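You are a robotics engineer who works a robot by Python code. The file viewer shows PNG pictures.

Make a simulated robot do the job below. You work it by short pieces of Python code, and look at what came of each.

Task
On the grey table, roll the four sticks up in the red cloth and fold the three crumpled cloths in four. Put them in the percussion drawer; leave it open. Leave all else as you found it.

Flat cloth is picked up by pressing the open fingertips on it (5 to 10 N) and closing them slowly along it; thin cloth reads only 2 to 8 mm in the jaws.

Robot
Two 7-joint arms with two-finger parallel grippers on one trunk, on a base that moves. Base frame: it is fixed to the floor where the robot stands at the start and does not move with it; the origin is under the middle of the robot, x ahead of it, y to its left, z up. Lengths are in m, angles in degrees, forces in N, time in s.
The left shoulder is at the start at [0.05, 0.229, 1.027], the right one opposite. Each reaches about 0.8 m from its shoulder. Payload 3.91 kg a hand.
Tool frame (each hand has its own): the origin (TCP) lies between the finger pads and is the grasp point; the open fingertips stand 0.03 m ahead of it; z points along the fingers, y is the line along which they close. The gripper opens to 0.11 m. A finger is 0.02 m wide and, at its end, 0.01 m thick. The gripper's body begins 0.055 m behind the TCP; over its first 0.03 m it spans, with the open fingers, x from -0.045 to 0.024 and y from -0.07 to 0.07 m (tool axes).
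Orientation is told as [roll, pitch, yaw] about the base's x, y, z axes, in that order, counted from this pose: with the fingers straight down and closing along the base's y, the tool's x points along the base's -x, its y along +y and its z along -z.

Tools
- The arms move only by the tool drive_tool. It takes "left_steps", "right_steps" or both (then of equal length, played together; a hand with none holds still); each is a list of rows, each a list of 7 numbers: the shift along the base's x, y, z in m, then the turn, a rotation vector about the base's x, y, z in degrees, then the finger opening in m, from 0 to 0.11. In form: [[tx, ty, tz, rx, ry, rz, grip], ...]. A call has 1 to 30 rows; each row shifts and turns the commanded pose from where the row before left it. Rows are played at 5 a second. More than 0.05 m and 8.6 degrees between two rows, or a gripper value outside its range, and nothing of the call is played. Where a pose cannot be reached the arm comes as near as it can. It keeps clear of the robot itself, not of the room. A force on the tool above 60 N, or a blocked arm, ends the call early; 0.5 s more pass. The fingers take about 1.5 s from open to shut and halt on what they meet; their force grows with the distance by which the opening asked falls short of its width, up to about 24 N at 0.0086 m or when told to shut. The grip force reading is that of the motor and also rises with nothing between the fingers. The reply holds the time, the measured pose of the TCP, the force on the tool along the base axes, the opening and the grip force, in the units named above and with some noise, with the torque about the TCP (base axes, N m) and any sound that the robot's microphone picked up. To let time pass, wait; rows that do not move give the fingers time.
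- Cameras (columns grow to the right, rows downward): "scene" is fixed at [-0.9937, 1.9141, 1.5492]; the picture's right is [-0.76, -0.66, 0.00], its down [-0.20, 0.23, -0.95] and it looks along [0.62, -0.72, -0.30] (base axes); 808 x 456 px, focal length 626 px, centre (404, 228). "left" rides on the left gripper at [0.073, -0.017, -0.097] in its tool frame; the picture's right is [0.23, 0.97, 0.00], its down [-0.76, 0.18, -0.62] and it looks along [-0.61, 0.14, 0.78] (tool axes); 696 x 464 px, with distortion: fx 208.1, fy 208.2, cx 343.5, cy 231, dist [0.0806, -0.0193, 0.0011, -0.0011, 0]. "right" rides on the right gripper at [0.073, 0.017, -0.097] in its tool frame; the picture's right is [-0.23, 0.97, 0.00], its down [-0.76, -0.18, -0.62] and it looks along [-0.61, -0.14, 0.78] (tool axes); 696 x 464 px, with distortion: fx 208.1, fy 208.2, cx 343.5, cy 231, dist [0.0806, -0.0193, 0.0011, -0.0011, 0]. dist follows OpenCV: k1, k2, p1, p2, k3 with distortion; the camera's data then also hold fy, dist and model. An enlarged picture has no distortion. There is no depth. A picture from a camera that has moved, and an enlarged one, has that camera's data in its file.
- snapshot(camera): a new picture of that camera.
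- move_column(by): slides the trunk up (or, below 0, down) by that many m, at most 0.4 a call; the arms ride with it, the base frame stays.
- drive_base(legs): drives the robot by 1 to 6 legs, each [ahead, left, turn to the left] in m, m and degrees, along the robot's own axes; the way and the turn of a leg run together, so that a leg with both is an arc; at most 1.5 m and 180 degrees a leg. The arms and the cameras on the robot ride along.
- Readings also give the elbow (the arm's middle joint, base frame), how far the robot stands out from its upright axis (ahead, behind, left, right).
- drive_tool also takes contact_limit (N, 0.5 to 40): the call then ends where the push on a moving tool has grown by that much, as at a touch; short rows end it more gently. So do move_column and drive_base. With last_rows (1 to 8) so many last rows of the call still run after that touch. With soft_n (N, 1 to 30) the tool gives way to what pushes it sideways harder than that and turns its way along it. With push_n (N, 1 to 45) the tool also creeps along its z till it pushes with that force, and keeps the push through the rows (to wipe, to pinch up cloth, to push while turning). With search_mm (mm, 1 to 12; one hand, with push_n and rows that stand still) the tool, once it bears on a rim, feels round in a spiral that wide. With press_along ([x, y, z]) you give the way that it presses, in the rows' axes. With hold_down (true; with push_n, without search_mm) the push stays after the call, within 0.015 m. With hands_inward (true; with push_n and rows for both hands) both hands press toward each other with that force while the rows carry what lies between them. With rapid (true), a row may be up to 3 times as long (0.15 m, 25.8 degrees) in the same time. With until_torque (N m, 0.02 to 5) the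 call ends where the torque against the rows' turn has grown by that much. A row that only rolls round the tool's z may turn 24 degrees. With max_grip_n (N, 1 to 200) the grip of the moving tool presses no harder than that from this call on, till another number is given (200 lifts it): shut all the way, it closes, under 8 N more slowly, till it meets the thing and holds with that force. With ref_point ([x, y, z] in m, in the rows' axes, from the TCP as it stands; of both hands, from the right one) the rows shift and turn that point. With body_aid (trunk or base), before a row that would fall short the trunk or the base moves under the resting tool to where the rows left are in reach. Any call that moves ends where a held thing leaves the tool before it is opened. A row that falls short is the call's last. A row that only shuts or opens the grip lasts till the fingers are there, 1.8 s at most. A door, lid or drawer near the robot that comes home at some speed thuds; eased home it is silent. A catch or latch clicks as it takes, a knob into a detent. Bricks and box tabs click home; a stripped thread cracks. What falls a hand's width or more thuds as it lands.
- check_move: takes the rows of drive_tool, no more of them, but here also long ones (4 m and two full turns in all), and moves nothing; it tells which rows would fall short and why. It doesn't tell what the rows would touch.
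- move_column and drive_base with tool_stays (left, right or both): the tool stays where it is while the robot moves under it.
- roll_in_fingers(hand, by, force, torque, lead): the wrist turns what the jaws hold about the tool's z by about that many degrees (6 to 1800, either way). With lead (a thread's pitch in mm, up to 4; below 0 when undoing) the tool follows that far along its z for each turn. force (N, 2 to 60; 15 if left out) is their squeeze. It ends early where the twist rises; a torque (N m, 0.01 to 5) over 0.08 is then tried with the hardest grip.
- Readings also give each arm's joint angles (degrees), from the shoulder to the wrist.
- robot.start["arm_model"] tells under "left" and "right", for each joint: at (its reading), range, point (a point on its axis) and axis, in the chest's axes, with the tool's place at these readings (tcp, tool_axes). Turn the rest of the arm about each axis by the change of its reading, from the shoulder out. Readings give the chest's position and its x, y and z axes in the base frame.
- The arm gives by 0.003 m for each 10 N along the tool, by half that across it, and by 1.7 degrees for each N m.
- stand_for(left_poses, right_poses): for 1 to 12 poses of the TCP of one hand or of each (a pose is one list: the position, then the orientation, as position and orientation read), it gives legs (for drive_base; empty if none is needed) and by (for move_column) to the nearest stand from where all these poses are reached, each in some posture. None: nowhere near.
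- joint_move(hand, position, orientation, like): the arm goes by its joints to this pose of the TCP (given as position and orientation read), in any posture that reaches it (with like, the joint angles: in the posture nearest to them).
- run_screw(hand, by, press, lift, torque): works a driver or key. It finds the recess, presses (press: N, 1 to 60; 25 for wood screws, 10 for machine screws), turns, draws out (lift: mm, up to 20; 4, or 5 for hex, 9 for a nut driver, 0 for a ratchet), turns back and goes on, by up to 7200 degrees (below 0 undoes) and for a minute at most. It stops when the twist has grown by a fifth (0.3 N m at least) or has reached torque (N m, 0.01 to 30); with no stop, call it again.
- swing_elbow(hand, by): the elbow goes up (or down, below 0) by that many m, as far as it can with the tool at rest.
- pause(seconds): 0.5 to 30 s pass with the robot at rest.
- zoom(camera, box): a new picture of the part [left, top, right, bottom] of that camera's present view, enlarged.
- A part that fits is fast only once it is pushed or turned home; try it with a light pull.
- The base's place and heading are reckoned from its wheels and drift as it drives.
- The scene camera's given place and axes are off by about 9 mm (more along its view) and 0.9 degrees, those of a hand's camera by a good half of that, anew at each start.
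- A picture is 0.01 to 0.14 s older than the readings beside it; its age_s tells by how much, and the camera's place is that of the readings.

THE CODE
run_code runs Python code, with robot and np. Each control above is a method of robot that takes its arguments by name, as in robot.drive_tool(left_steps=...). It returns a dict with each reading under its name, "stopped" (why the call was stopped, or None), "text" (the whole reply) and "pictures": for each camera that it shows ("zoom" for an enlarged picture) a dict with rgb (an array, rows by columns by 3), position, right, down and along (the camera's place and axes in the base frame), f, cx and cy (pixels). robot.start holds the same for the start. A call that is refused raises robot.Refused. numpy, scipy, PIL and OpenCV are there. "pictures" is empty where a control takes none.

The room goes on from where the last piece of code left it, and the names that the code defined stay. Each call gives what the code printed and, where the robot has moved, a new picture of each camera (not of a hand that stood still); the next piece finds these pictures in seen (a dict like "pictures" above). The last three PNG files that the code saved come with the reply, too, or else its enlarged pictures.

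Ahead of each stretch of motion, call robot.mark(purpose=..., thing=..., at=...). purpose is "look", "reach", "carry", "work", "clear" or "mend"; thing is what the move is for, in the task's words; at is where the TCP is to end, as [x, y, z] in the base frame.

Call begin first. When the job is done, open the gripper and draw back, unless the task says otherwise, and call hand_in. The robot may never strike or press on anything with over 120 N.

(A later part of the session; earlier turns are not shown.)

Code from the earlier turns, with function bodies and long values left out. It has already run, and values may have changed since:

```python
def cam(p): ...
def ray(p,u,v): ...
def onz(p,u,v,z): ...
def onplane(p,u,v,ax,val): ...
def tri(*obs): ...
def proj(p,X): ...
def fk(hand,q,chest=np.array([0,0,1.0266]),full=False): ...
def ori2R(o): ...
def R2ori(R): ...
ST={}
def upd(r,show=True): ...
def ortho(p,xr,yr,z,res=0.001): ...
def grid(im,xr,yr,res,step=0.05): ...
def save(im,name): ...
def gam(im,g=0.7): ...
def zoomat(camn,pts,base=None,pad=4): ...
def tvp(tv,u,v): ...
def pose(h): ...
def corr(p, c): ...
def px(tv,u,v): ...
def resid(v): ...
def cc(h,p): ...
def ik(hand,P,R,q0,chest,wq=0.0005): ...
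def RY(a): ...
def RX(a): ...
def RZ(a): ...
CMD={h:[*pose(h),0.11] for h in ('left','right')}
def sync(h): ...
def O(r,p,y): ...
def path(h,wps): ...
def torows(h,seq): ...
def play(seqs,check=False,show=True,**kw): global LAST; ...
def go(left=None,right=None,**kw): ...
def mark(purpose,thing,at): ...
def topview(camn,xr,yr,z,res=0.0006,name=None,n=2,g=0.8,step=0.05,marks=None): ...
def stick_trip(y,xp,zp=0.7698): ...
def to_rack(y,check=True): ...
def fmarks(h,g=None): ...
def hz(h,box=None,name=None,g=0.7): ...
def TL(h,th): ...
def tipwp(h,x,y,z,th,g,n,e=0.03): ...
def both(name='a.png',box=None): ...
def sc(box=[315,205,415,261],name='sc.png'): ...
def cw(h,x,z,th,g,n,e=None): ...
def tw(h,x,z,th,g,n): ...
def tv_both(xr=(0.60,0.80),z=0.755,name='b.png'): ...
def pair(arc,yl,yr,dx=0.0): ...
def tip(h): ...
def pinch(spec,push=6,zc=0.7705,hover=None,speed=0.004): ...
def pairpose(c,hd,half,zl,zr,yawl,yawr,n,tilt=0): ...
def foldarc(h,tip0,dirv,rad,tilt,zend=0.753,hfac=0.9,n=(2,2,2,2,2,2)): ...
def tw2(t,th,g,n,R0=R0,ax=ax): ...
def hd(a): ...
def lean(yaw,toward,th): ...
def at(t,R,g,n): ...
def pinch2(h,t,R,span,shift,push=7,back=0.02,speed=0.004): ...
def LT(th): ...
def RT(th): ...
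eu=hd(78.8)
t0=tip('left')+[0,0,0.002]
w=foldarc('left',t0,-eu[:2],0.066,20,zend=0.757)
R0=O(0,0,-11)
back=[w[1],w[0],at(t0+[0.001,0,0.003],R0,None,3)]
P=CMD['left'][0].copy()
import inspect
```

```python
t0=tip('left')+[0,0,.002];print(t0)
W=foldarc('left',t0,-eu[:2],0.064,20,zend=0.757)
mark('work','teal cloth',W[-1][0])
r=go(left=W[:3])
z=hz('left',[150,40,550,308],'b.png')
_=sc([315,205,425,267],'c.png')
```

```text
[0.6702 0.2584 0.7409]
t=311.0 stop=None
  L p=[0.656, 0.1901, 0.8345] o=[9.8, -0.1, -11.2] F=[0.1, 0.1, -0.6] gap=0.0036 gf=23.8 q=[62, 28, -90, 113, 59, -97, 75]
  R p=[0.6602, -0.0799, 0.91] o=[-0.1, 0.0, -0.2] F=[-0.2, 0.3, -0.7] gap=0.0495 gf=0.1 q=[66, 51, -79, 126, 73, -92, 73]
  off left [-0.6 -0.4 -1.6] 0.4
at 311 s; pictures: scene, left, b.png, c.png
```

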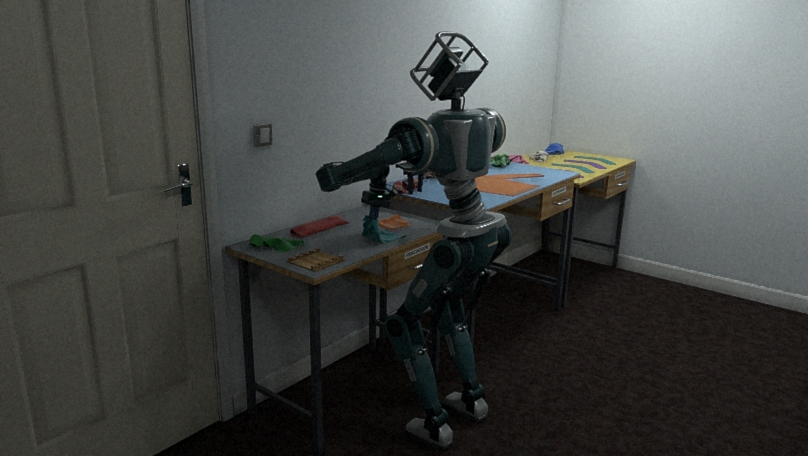

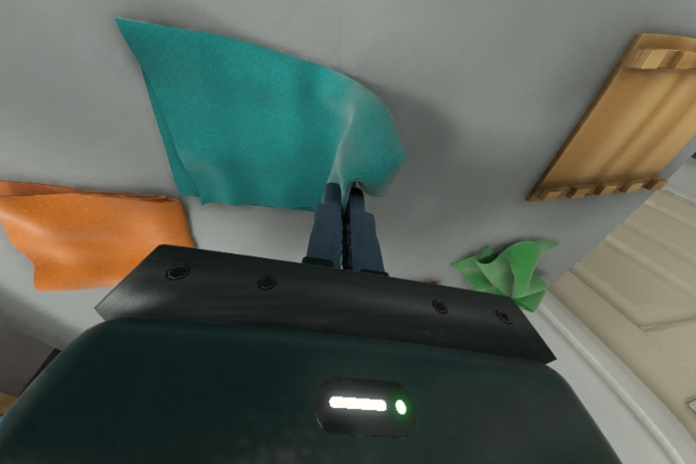

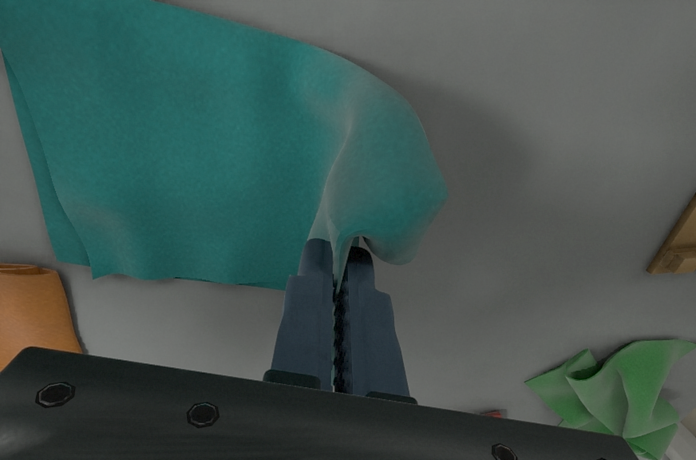

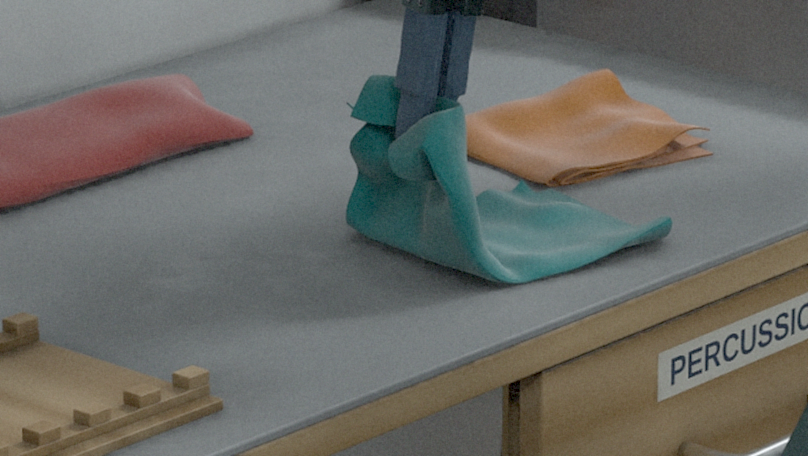

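```python
r=go(left=W[3:])
tv=topview('left',(0.53,0.78),(0.0,0.30),0.742,res=0.0005,name='a.png',marks=fmarks('left'))
z=hz('left',[150,40,550,308],'b.png')
_=sc([325,205,435,267],'c.png')
```

```text
t=313.1 stop=None
  L p=[0.642, 0.1223, 0.7837] o=[19.9, 0.2, -11.1] F=[0.3, 0.0, 0.0] gap=0.0036 gf=23.8 q=[59, 9, -98, 96, 55, -102, 81]
  R p=[0.6601, -0.0798, 0.91] o=[-0.1, 0.0, -0.2] F=[-0.2, 0.3, -0.7] gap=0.0495 gf=0.0 q=[66, 51, -79, 126, 73, -92, 73]
  off left [-1.1 -0.5 -1.5] 0.6
at 314 s; pictures: scene, left, a.png, b.png, c.png
```

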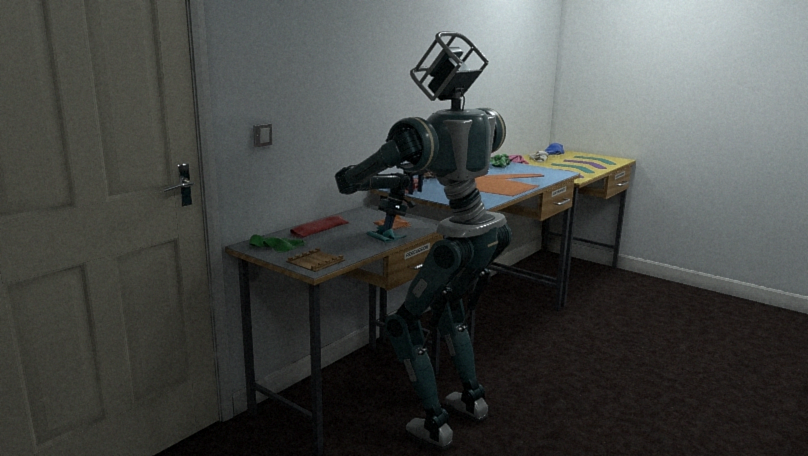

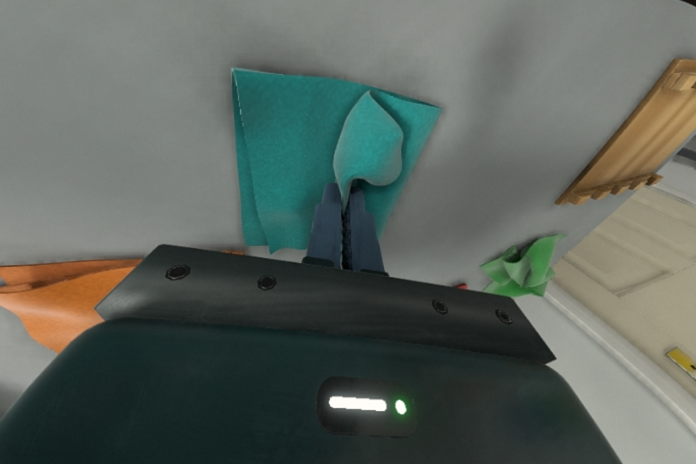

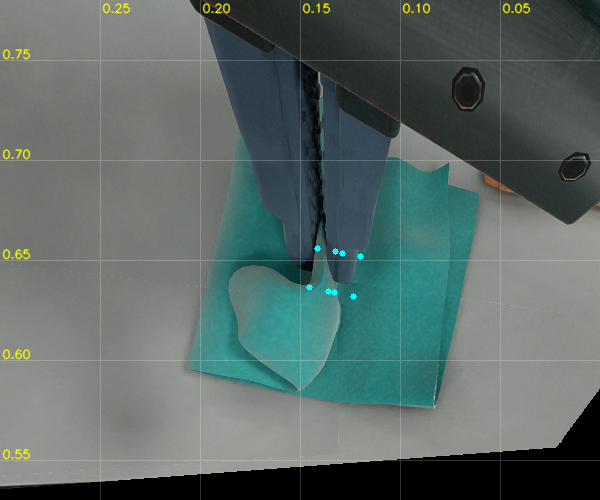

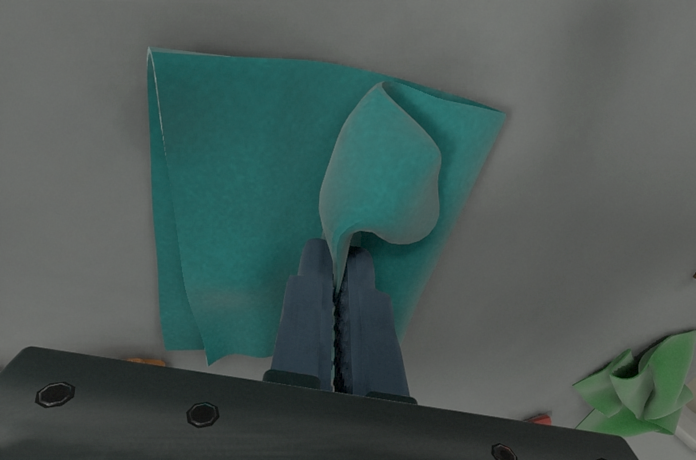

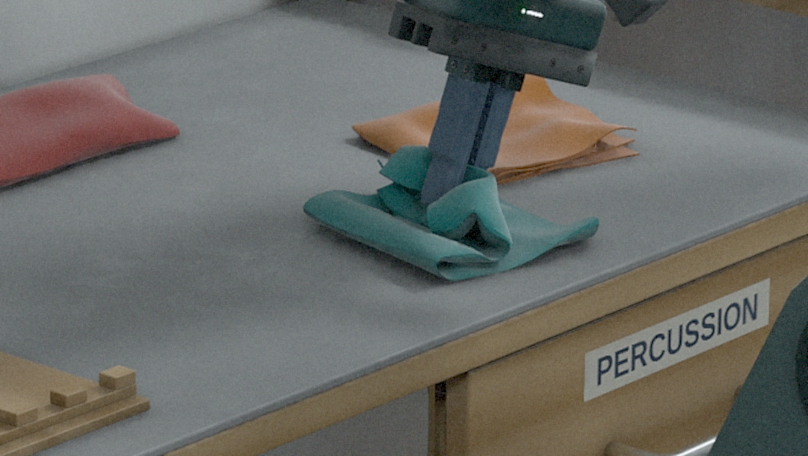

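```python
mark('clear','teal cloth',[0.652,0.185,0.825])
Rs=lean(-11,78.8,2)
P=CMD['left'][0].copy();zax=CMD['left'][1][:,2]
r=go(left=[(None,None,0.022,2),(P-zax*0.035,None,0.022,2),([0.652,0.186,0.825],Rs,0.003,4)])
tv=topview('left',(0.53,0.78),(0.0,0.30),0.742,res=0.0005,name='a.png',marks=fmarks('left'))
z=hz('left',[150,40,550,308],'b.png')
_=sc([325,205,435,267],'c.png')
```

```text
t=317.2 stop=None
  L p=[0.6508, 0.1859, 0.8244] o=[-2.3, 0.5, -10.8] F=[0.4, -0.1, -0.3] gap=0.0031 gf=0.0 q=[61, 34, -90, 115, 63, -83, 71]
  R p=[0.6601, -0.08, 0.9096] o=[-0.1, 0.0, -0.2] F=[-0.2, 0.5, -0.6] gap=0.0495 gf=0.1 q=[66, 52, -79, 126, 73, -92, 73]
at 317 s; pictures: scene, left, a.png, b.png, c.png
```

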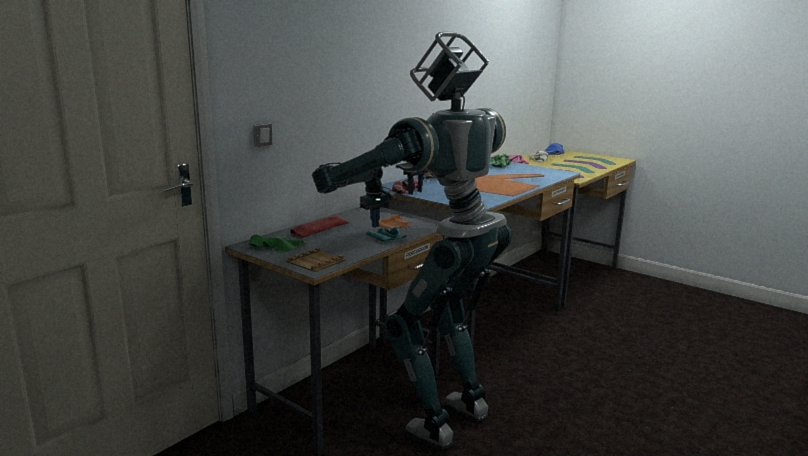

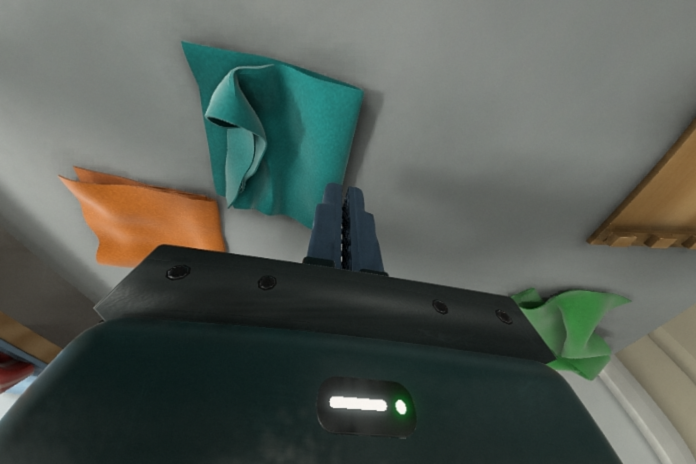

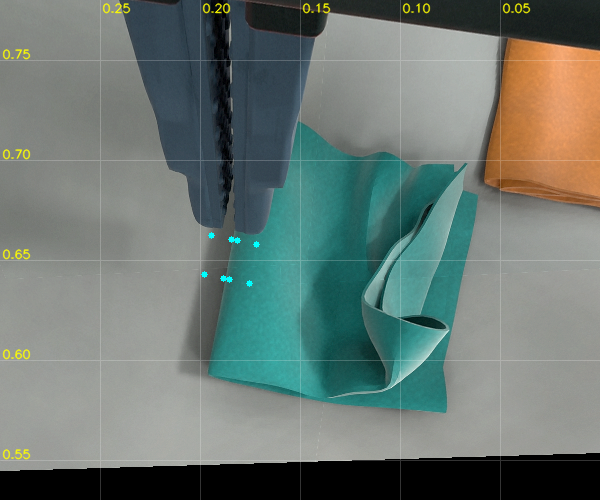

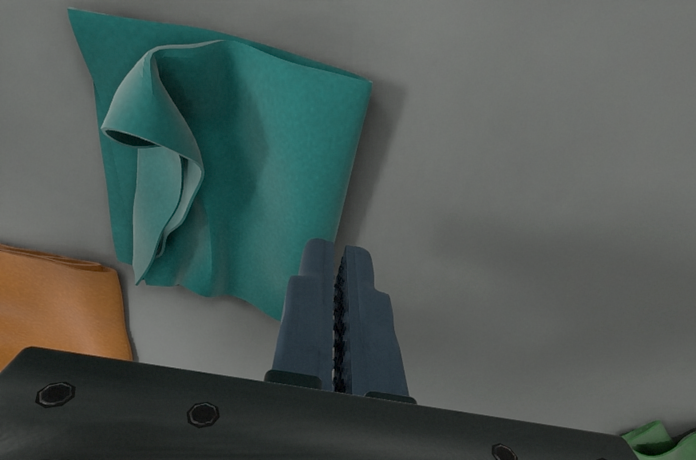

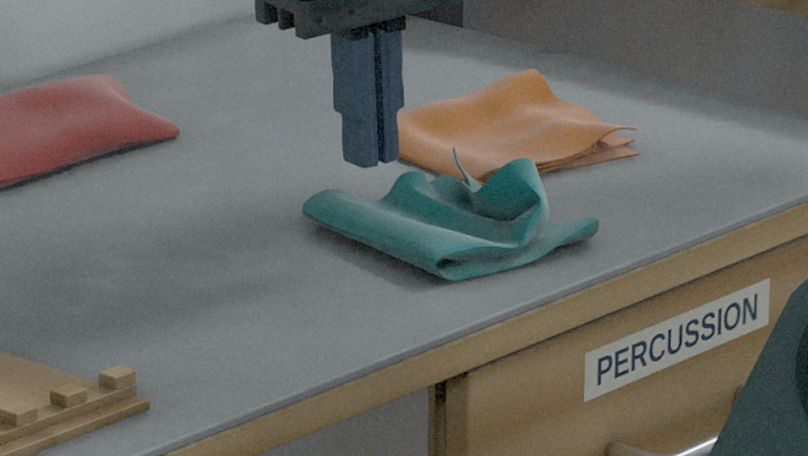

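```python
def spread(h,xy,R,d,zc=0.7775,w=0.10,n=12,push=3,nd=4):
    d=np.r_[d[:2],0]
    go(**{h:[([xy[0],xy[1],zc],R,0.003,nd)]},show=False)
    go(**{h:[(None,None,None,2)]},push_n=push,show=False)
    print('press',ST[h+'_position'],ST[h+'_contact_force']);sync(h)
    r=go(**{h:[(CMD[h][0]+d*(w-0.003)/2+[0,0,0.0017*w/0.1],None,w,n)]},push_n=push)
    sync(h);return r
mark('work','teal cloth',[0.632,0.125,0.775])
r=spread('left',[0.642,0.1735],Rs,-eu)
z=hz('left',[150,40,550,308],'b.png')
_=sc([325,205,435,267],'c.png')
```

```text
press [0.6408, 0.1737, 0.7741] [0.4, 0.0, 0.3]
t=321.9 stop=None
  L p=[0.6313, 0.1252, 0.7748] o=[-2.0, 0.5, -10.9] F=[0.4, 0.2, -0.5] gap=0.0997 gf=0.1 q=[56, 22, -94, 106, 56, -82, 76]
  R p=[0.6601, -0.0802, 0.9096] o=[-0.1, 0.0, -0.2] F=[-0.1, 0.5, -0.7] gap=0.0495 gf=0.0 q=[66, 52, -79, 126, 73, -92, 72]
at 322 s; pictures: scene, left, b.png, c.png
```

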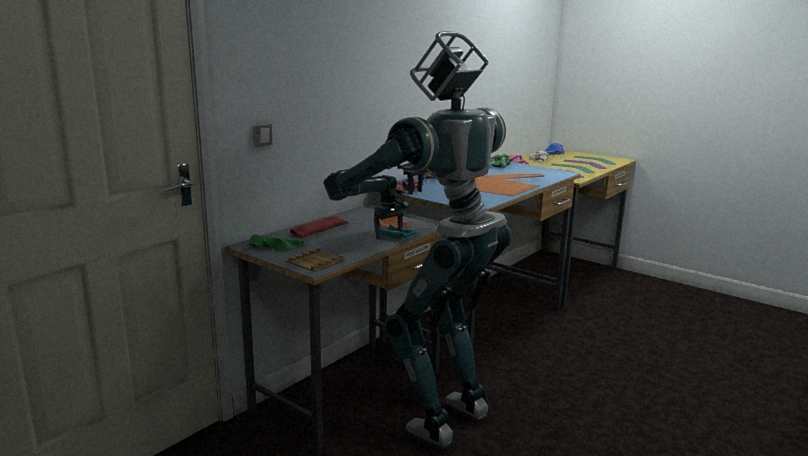

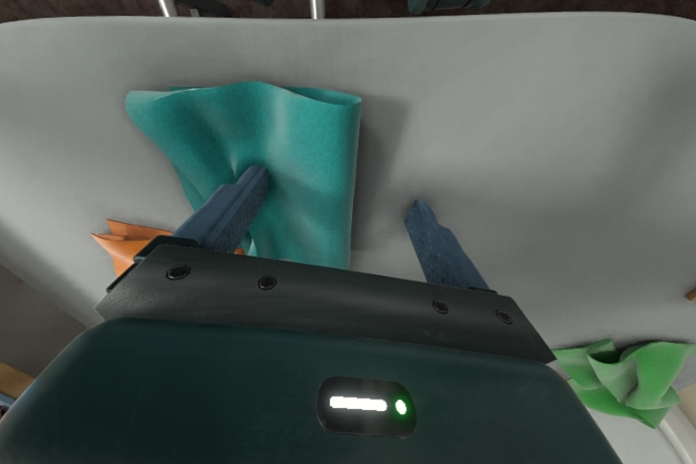

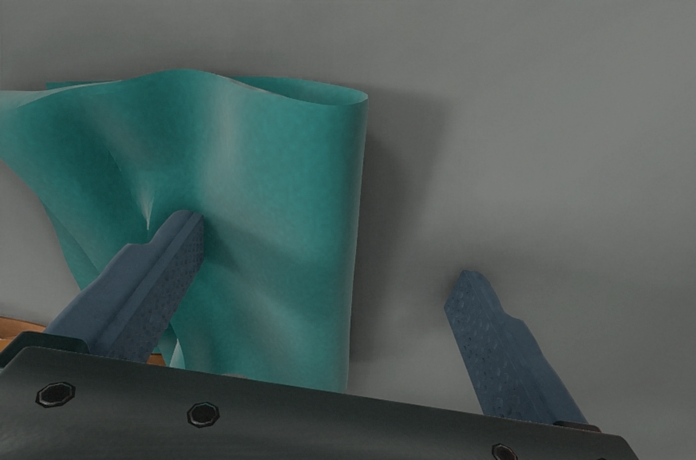

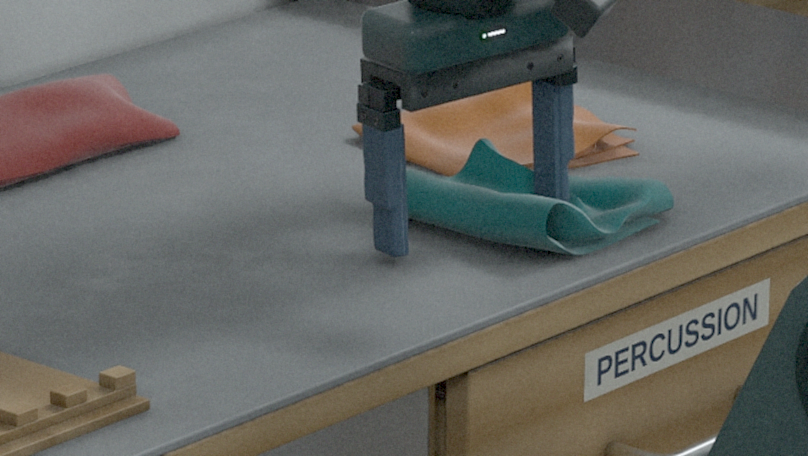

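```python
mark('clear','teal cloth',[0.64,0.13,0.85])
r=go(left=[(CMD['left'][0]+[0,0,0.03],None,0.10,2),([0.655,0.13,0.85],None,0.07,3)])
tv=topview('left',(0.53,0.80),(-0.08,0.24),0.742,res=0.0005,name='a.png')
z=hz('left',[150,20,550,288],'b.png')
_=sc([345,205,455,267],'c.png')
```

```text
t=323.4 stop=None
  L p=[0.6545, 0.13, 0.8504] o=[-2.3, 0.3, -10.9] F=[0.2, 0.0, -0.7] gap=0.0703 gf=0.0 q=[62, 24, -87, 111, 64, -89, 76]
  R p=[0.6601, -0.0802, 0.9096] o=[-0.1, 0.0, -0.2] F=[-0.2, 0.6, -0.6] gap=0.0495 gf=0.0 q=[66, 52, -79, 126, 73, -92, 72]
at 323 s; pictures: scene, left, a.png, b.png, c.png
```

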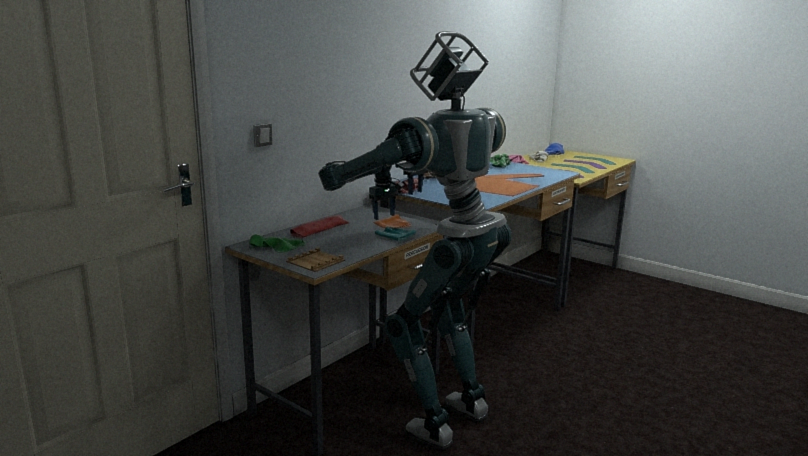

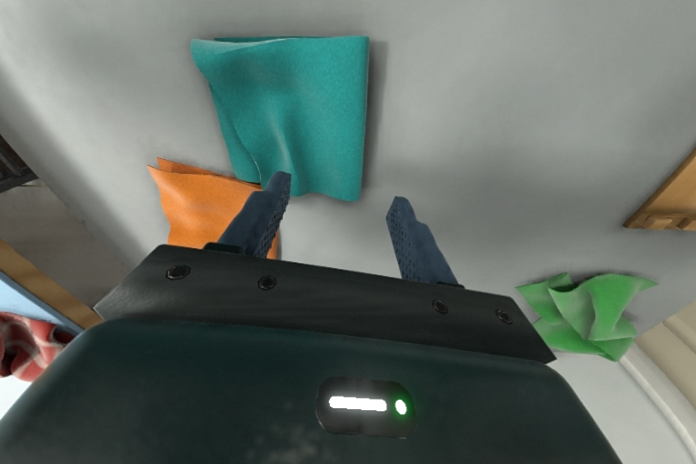

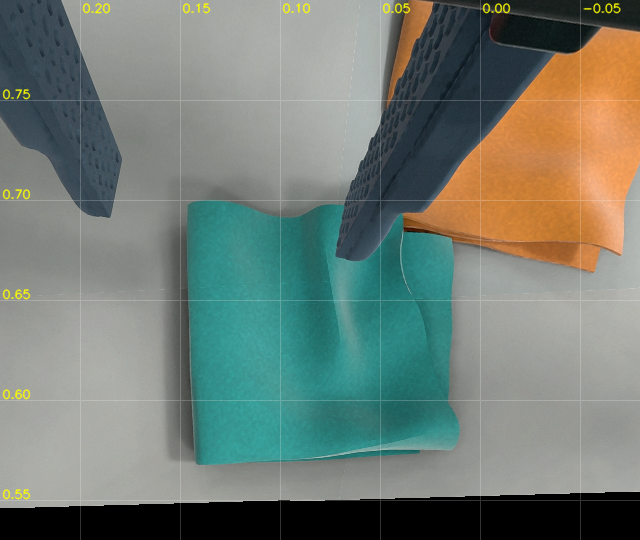

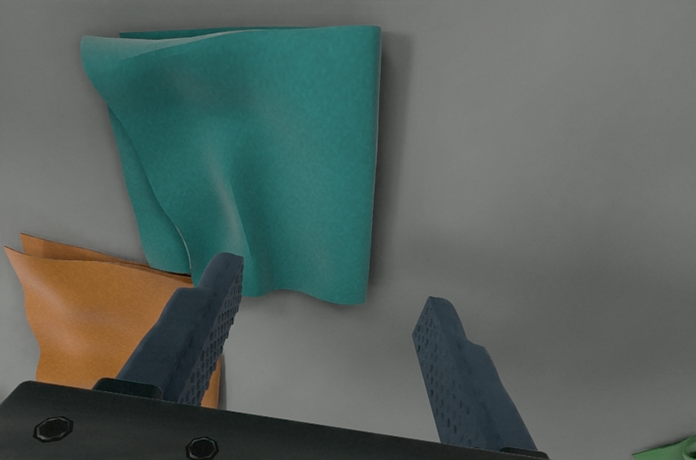

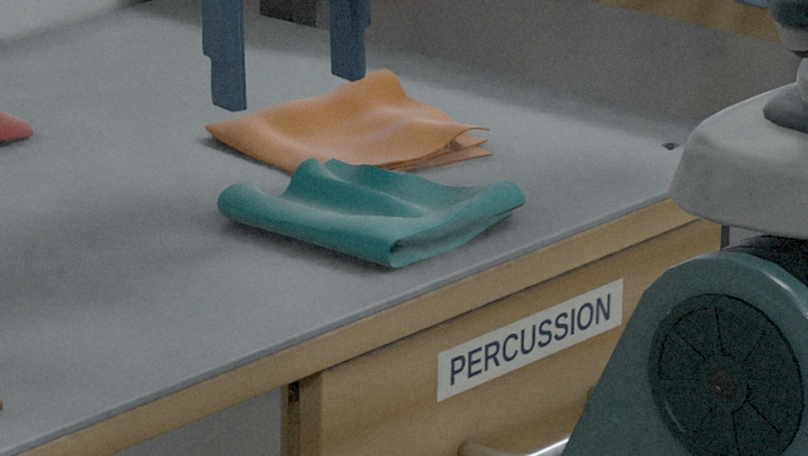

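```python
z=hz('left',[500,240,680,380],'b.png')
_=sc([240,215,320,265],'c.png')
tv=topview('left',(0.72,1.03),(0.33,0.66),0.742,res=0.0005,name='a.png')
print(ST['stands out'],ST['robot x, y, heading'],ST['chest position'])
```

```text
[0.4, 0.3, 0.39, 0.52] [0.3131, 0.0994, -0.4] [0.3107, 0.1004, 1.1778]
at 323 s; pictures: b.png, c.png, a.png
```

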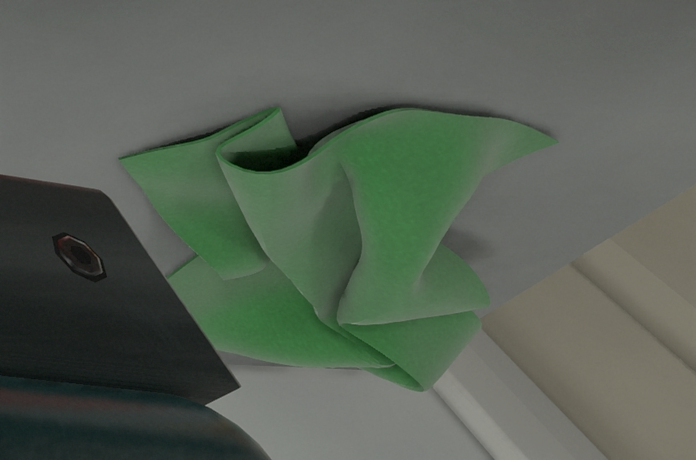

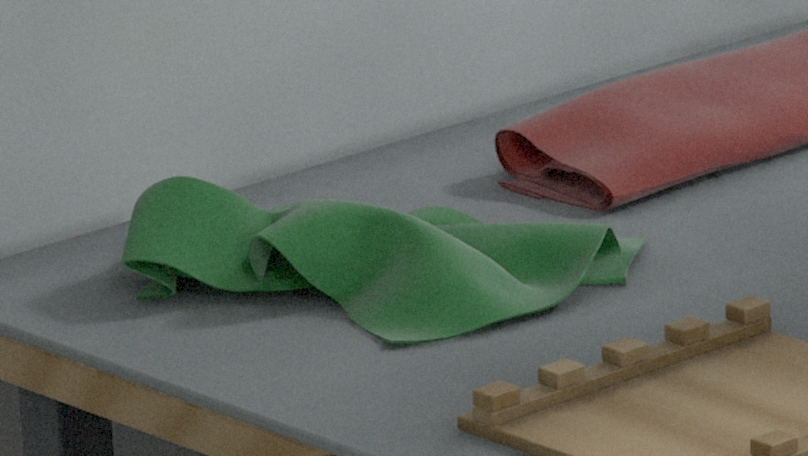

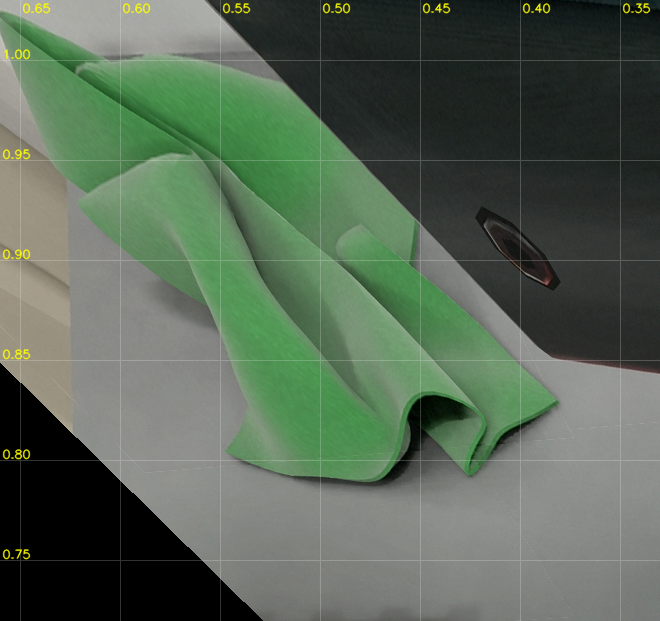

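```python
p=sc([290,250,520,456],'c.png')
print(p['rgb'].shape)
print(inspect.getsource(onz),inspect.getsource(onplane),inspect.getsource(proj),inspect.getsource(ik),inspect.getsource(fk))
```

```text
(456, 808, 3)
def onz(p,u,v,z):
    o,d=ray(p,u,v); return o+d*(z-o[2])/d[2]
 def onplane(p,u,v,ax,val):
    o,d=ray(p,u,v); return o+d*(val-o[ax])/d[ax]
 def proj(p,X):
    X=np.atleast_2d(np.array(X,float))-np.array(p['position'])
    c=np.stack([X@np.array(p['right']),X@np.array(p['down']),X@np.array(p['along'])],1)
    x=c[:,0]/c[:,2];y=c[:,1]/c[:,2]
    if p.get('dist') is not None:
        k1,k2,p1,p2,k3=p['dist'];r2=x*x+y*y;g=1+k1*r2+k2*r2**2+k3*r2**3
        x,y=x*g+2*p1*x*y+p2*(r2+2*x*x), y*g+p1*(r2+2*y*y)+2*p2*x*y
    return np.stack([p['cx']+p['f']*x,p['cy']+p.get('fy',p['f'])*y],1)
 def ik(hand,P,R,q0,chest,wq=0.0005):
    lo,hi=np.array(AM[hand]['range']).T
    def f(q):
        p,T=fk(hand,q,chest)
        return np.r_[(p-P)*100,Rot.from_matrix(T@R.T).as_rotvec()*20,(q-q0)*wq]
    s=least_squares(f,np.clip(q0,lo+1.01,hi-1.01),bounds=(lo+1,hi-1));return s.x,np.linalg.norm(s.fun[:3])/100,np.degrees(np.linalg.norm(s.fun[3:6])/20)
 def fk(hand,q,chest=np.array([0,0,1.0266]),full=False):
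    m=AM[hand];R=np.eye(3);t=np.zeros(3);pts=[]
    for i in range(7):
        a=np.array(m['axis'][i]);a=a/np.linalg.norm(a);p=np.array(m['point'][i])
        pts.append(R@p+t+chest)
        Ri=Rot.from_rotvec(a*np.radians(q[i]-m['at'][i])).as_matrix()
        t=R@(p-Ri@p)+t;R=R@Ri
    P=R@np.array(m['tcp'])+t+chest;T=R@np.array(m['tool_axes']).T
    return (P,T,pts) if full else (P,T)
at 323 s; pictures: c.png
```

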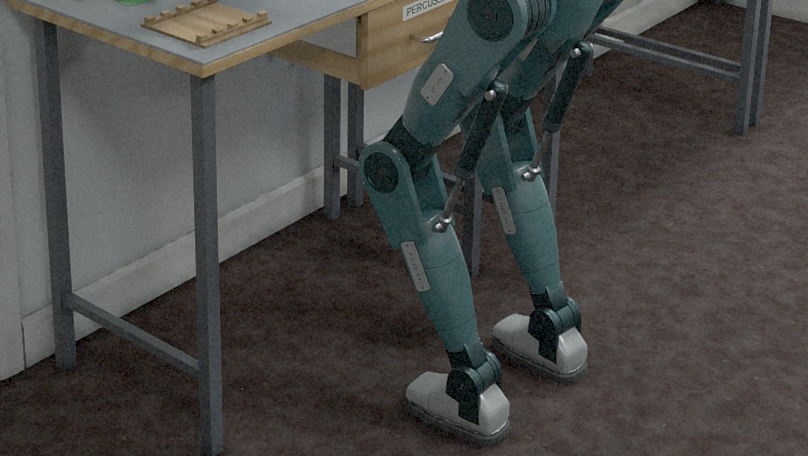

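```python
for nm,(u,v) in dict(toeL=(405,402),heelL=(505,438),sideL=(455,434),toeR=(493,345),heelR=(585,375),leg=(212,453)).items(): print(nm,np.round(onz(p,u,v,0.01),3))
for y in (0.27,0.30,0.33): print('knee hub',np.round(onplane(p,381,173,1,y),3),'front',np.round(onplane(p,358,165,1,y),3),'hip hub',np.round(onplane(p,490,15,1,y),3))
print(robot.stand_for(left_poses=[[0.815,0.53,0.771,0,0,0],[0.82,0.38,0.85,0,0,0]],right_poses=[[0.84,0.40,0.771,0,0,0],[0.82,0.2,0.85,0,0,0]])['text'])
```

```text
toeL [0.383 0.281 0.01 ]
heelL [0.188 0.241 0.01 ]
sideL [0.259 0.291 0.01 ]
toeR [0.375 0.031 0.01 ]
heelR [ 0.188 -0.008  0.01 ]
leg [0.534 0.609 0.01 ]
knee hub [0.458 0.27  0.438] front [0.513 0.27  0.434] hip hub [0.234 0.27  0.79 ]
knee hub [0.432 0.3   0.458] front [0.486 0.3   0.455] hip hub [0.212 0.3   0.803]
knee hub [0.405 0.33  0.478] front [0.458 0.33  0.475] hip hub [0.189 0.33  0.817]
legs: None
by: None
at 323 s; pictures: scene
```

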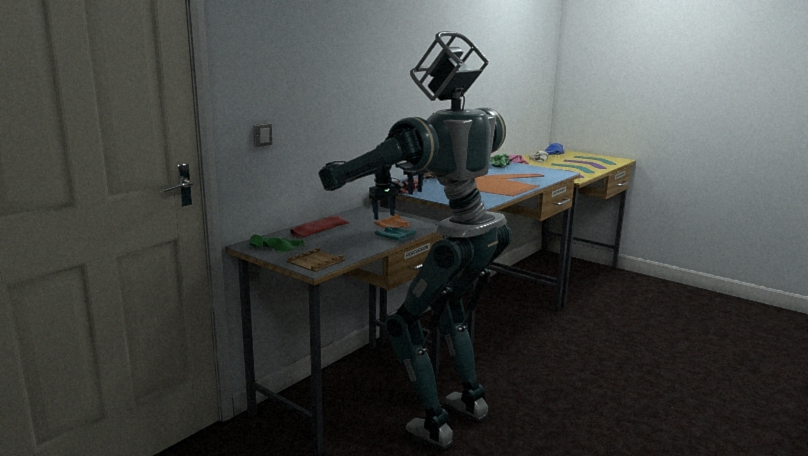

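```python
ch=np.array([0.311,0.37,1.178])
for h,P,R in [('right',[0.84,0.40,0.771],O(0,0,0)),('right',[0.84,0.40,0.771],O(0,0,-30)),('left',[0.82,0.53,0.771],O(0,0,30)),('left',[0.83,0.38,0.85],O(0,0,45)),('right',[0.83,0.2,0.85],O(0,0,-45))]:
    q,e,er=ik(h,np.array(P),R,np.array(ST[h+'_joint angles']),ch);print(h,P,np.round(q),round(e,4),round(er,1))
mark('reach','green cloth',[0.655,0.40,0.85])
r=robot.drive_base(legs=[[0,0.27,0.4]]);upd(r)
print(ST['robot x, y, heading'],ST['chest position'],r['stopped'])
sync('left');sync('right')
tv=topview('left',(0.72,1.03),(0.33,0.66),0.742,res=0.0005,name='a.png')
```

```text
right [0.84, 0.4, 0.771] [ 64.  -6. -85.  40.  67. -75.  49.] 0.0 0.0
right [0.84, 0.4, 0.771] [ 63.  -6. -84.  40.  65. -76.  79.] 0.0 0.0
left [0.82, 0.53, 0.771] [ 59.  28. -81.  74.  66. -77.  76.] 0.0 0.0
left [0.83, 0.38, 0.85] [ 67.   7. -78.  65.  66. -88. 101.] 0.0 0.0
right [0.83, 0.2, 0.85] [ 65.  32. -77.  80.  70. -86.  92.] 0.0 0.0
t=326.4 stop=None
  L p=[0.6566, 0.4034, 0.8502] o=[-2.2, 0.3, -10.4] F=[0.1, -0.1, -0.7] gap=0.0703 gf=0.1 q=[62, 24, -87, 111, 64, -89, 76]
  R p=[0.664, 0.1931, 0.9096] o=[-0.1, 0.0, 0.3] F=[-0.2, 0.2, -0.5] gap=0.0495 gf=0.0 q=[66, 52, -79, 126, 73, -92, 72]
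[0.3157, 0.368, 0.2] [0.3133, 0.3706, 1.1778] None
at 326 s; pictures: scene, right, left, a.png
```

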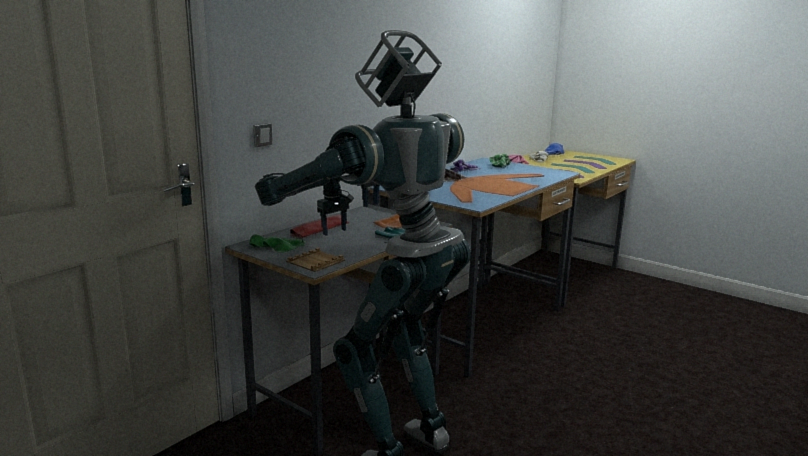

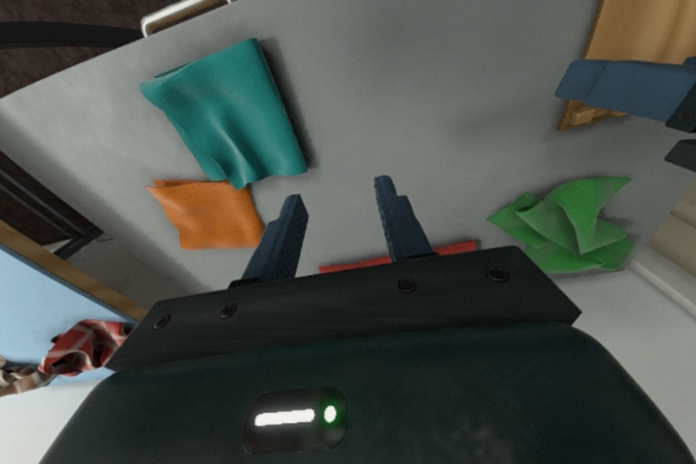

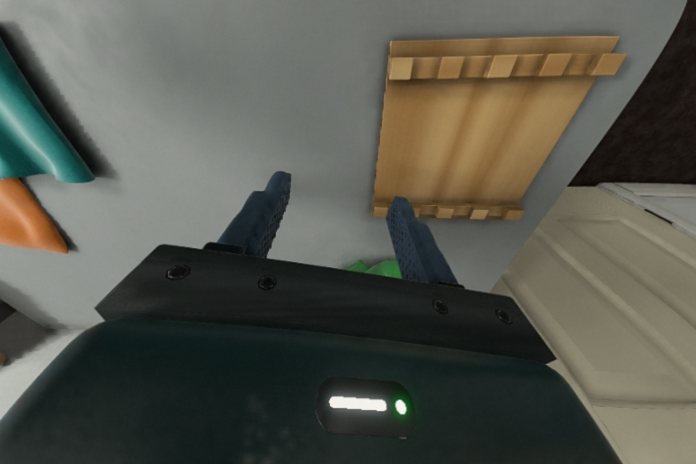

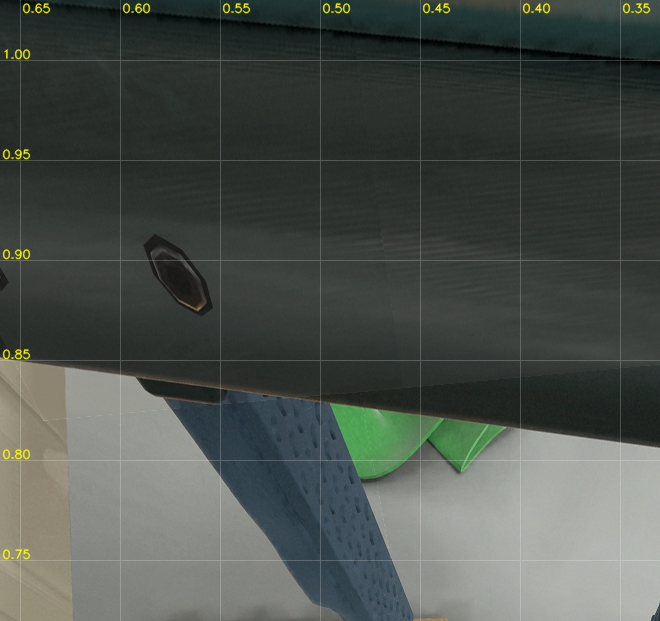

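```python
mark('reach','green cloth',[0.82,0.527,0.771])
r=go(left=[([0.815,0.535,0.835],O(0,0,38),0.052,8)],right=[([0.805,0.33,0.86],O(0,0,-30),0.052,8)])
tvl=topview('left',(0.74,0.99),(0.35,0.64),0.738,res=0.0004,name='a.png',marks=fmarks('left'))
tvr=topview('right',(0.74,0.99),(0.30,0.59),0.738,res=0.0004,name='b.png',marks=fmarks('right'))
```

```text
t=328.4 stop=None
  L p=[0.8153, 0.536, 0.8351] o=[-0.3, 0.2, 38.0] F=[0.1, -0.4, -0.2] gap=0.0522 gf=0.1 q=[63, 32, -77, 83, 68, -85, 87]
  R p=[0.8052, 0.3306, 0.8601] o=[0.1, 0.2, -30.0] F=[-0.1, 0.3, -0.4] gap=0.0525 gf=0.1 q=[66, 16, -79, 79, 67, -90, 91]
at 328 s; pictures: scene, right, left, a.png, b.png
```

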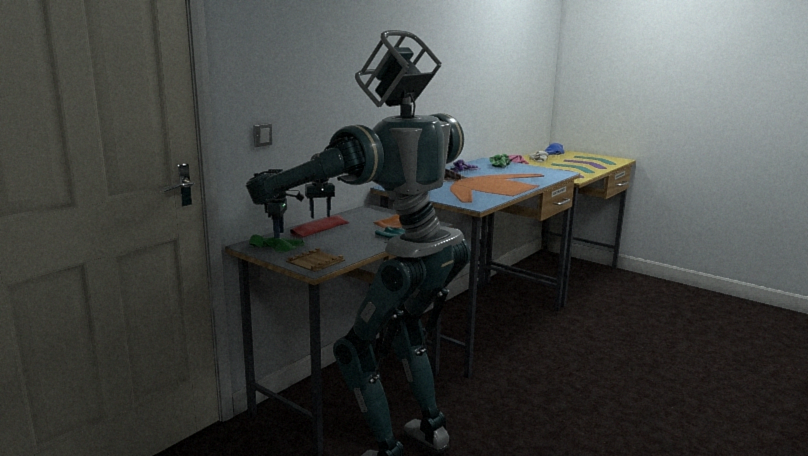

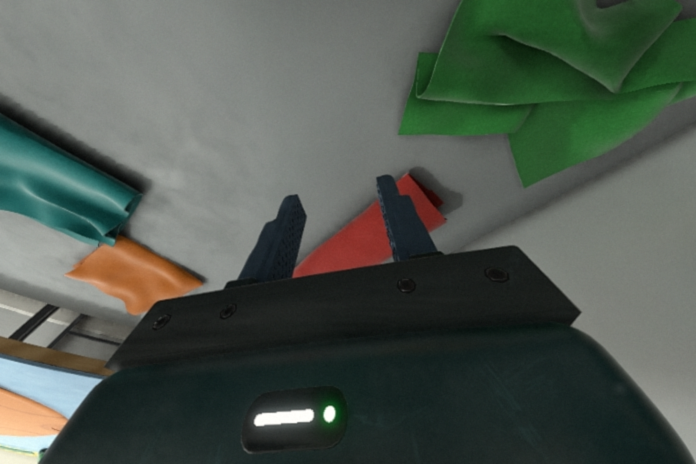

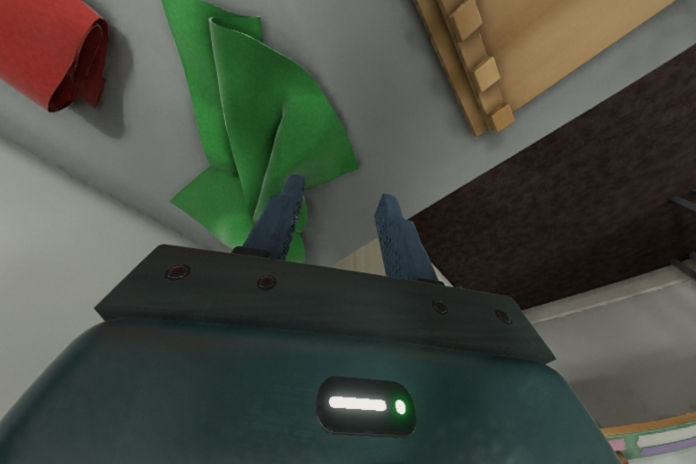

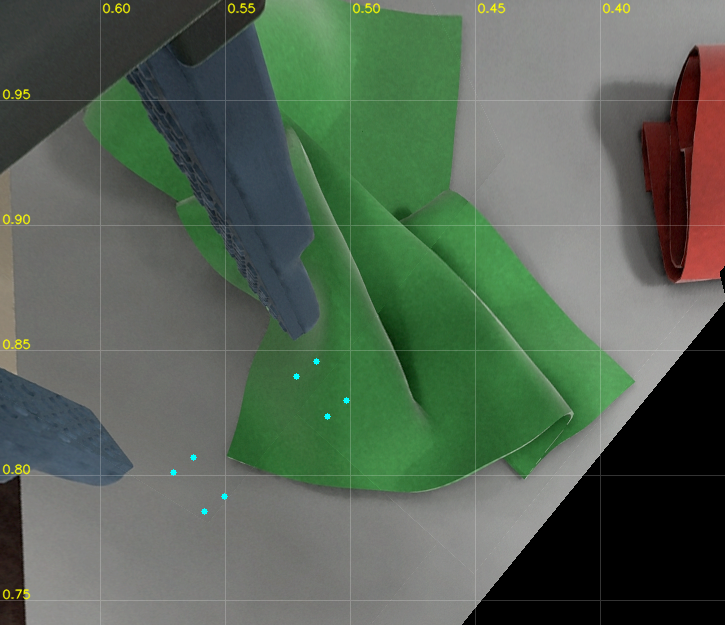

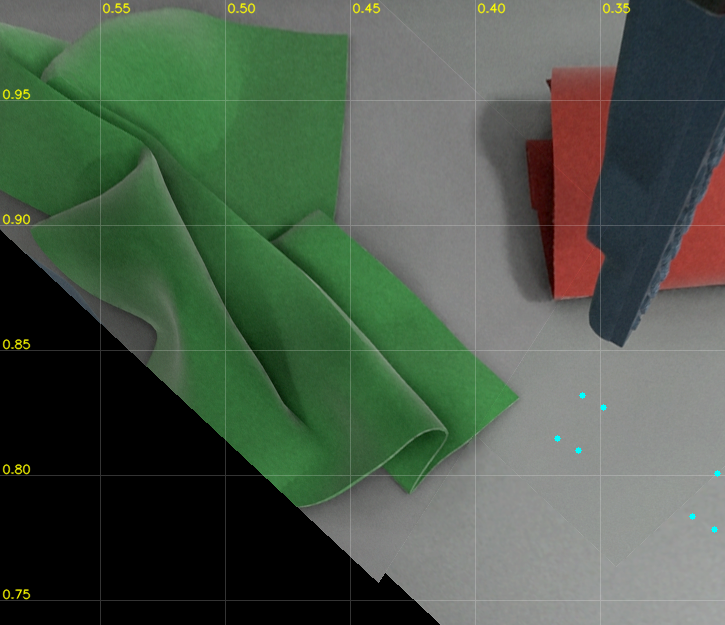

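```python
RB=O(0,0,17);dB=hd(-73)
cB=np.array([0.8135,0.539,0])+0.025*dB
print(cB)
r=go(left=[([cB[0],cB[1],0.79],RB,0.05,5)])
tvl=topview('left',(0.76,0.92),(0.42,0.60),0.738,res=0.0003,name='a.png',marks=fmarks('left'))
z=hz('left',None,'b.png')
```

```text
[0.8208 0.5151 0.    ]
t=329.8 stop=None
  L p=[0.8209, 0.5154, 0.7902] o=[-0.1, 0.1, 16.7] F=[0.2, -0.3, -0.2] gap=0.0493 gf=0.1 q=[61, 27, -81, 75, 66, -80, 65]
  R p=[0.8049, 0.3303, 0.8599] o=[0.1, 0.1, -29.9] F=[-0.1, 0.4, -0.4] gap=0.0525 gf=0.0 q=[66, 16, -79, 79, 67, -90, 91]
at 330 s; pictures: scene, left, a.png, b.png
```

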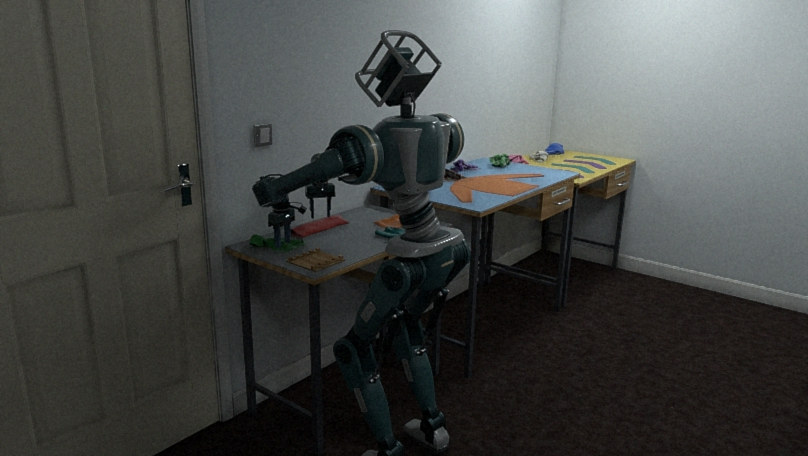

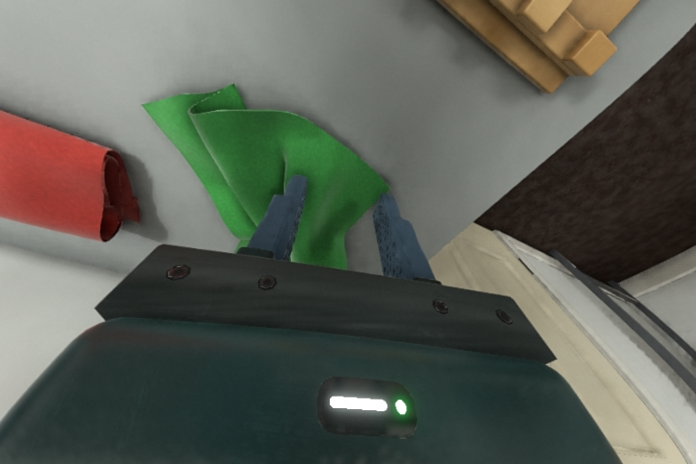

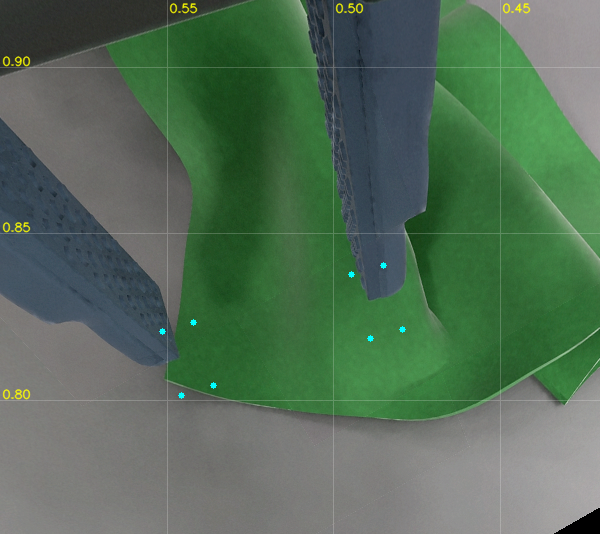

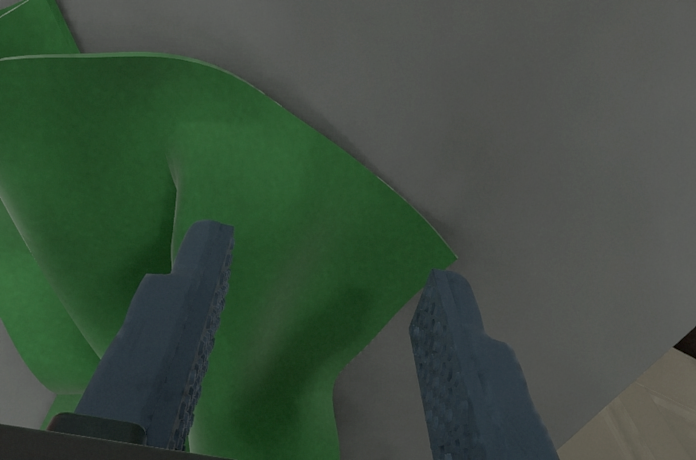

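```python
r=pinch({'left':([0.8205,0.5150],RB,0.05,0.021*dB[:2])},push=7,zc=0.7705)
z=hz('left',None,'b.png')
tvr=topview('right',(0.74,0.99),(0.30,0.59),0.738,res=0.0004,name='a.png',marks=fmarks('right'))
```

```text
press {'left': (0.7712, 5.9)}
t=335.0 stop=None
  L p=[0.8274, 0.4945, 0.7712] o=[-0.3, -0.3, 17.1] F=[0.2, -0.6, 7.1] gap=0.0029 gf=22.3 q=[60, 22, -81, 70, 64, -78, 65]
  R p=[0.8044, 0.3301, 0.8603] o=[0.2, 0.1, -29.9] F=[-0.2, 0.2, -0.6] gap=0.0525 gf=0.0 q=[66, 16, -79, 79, 67, -90, 91]
at 335 s; pictures: scene, left, b.png, a.png
```

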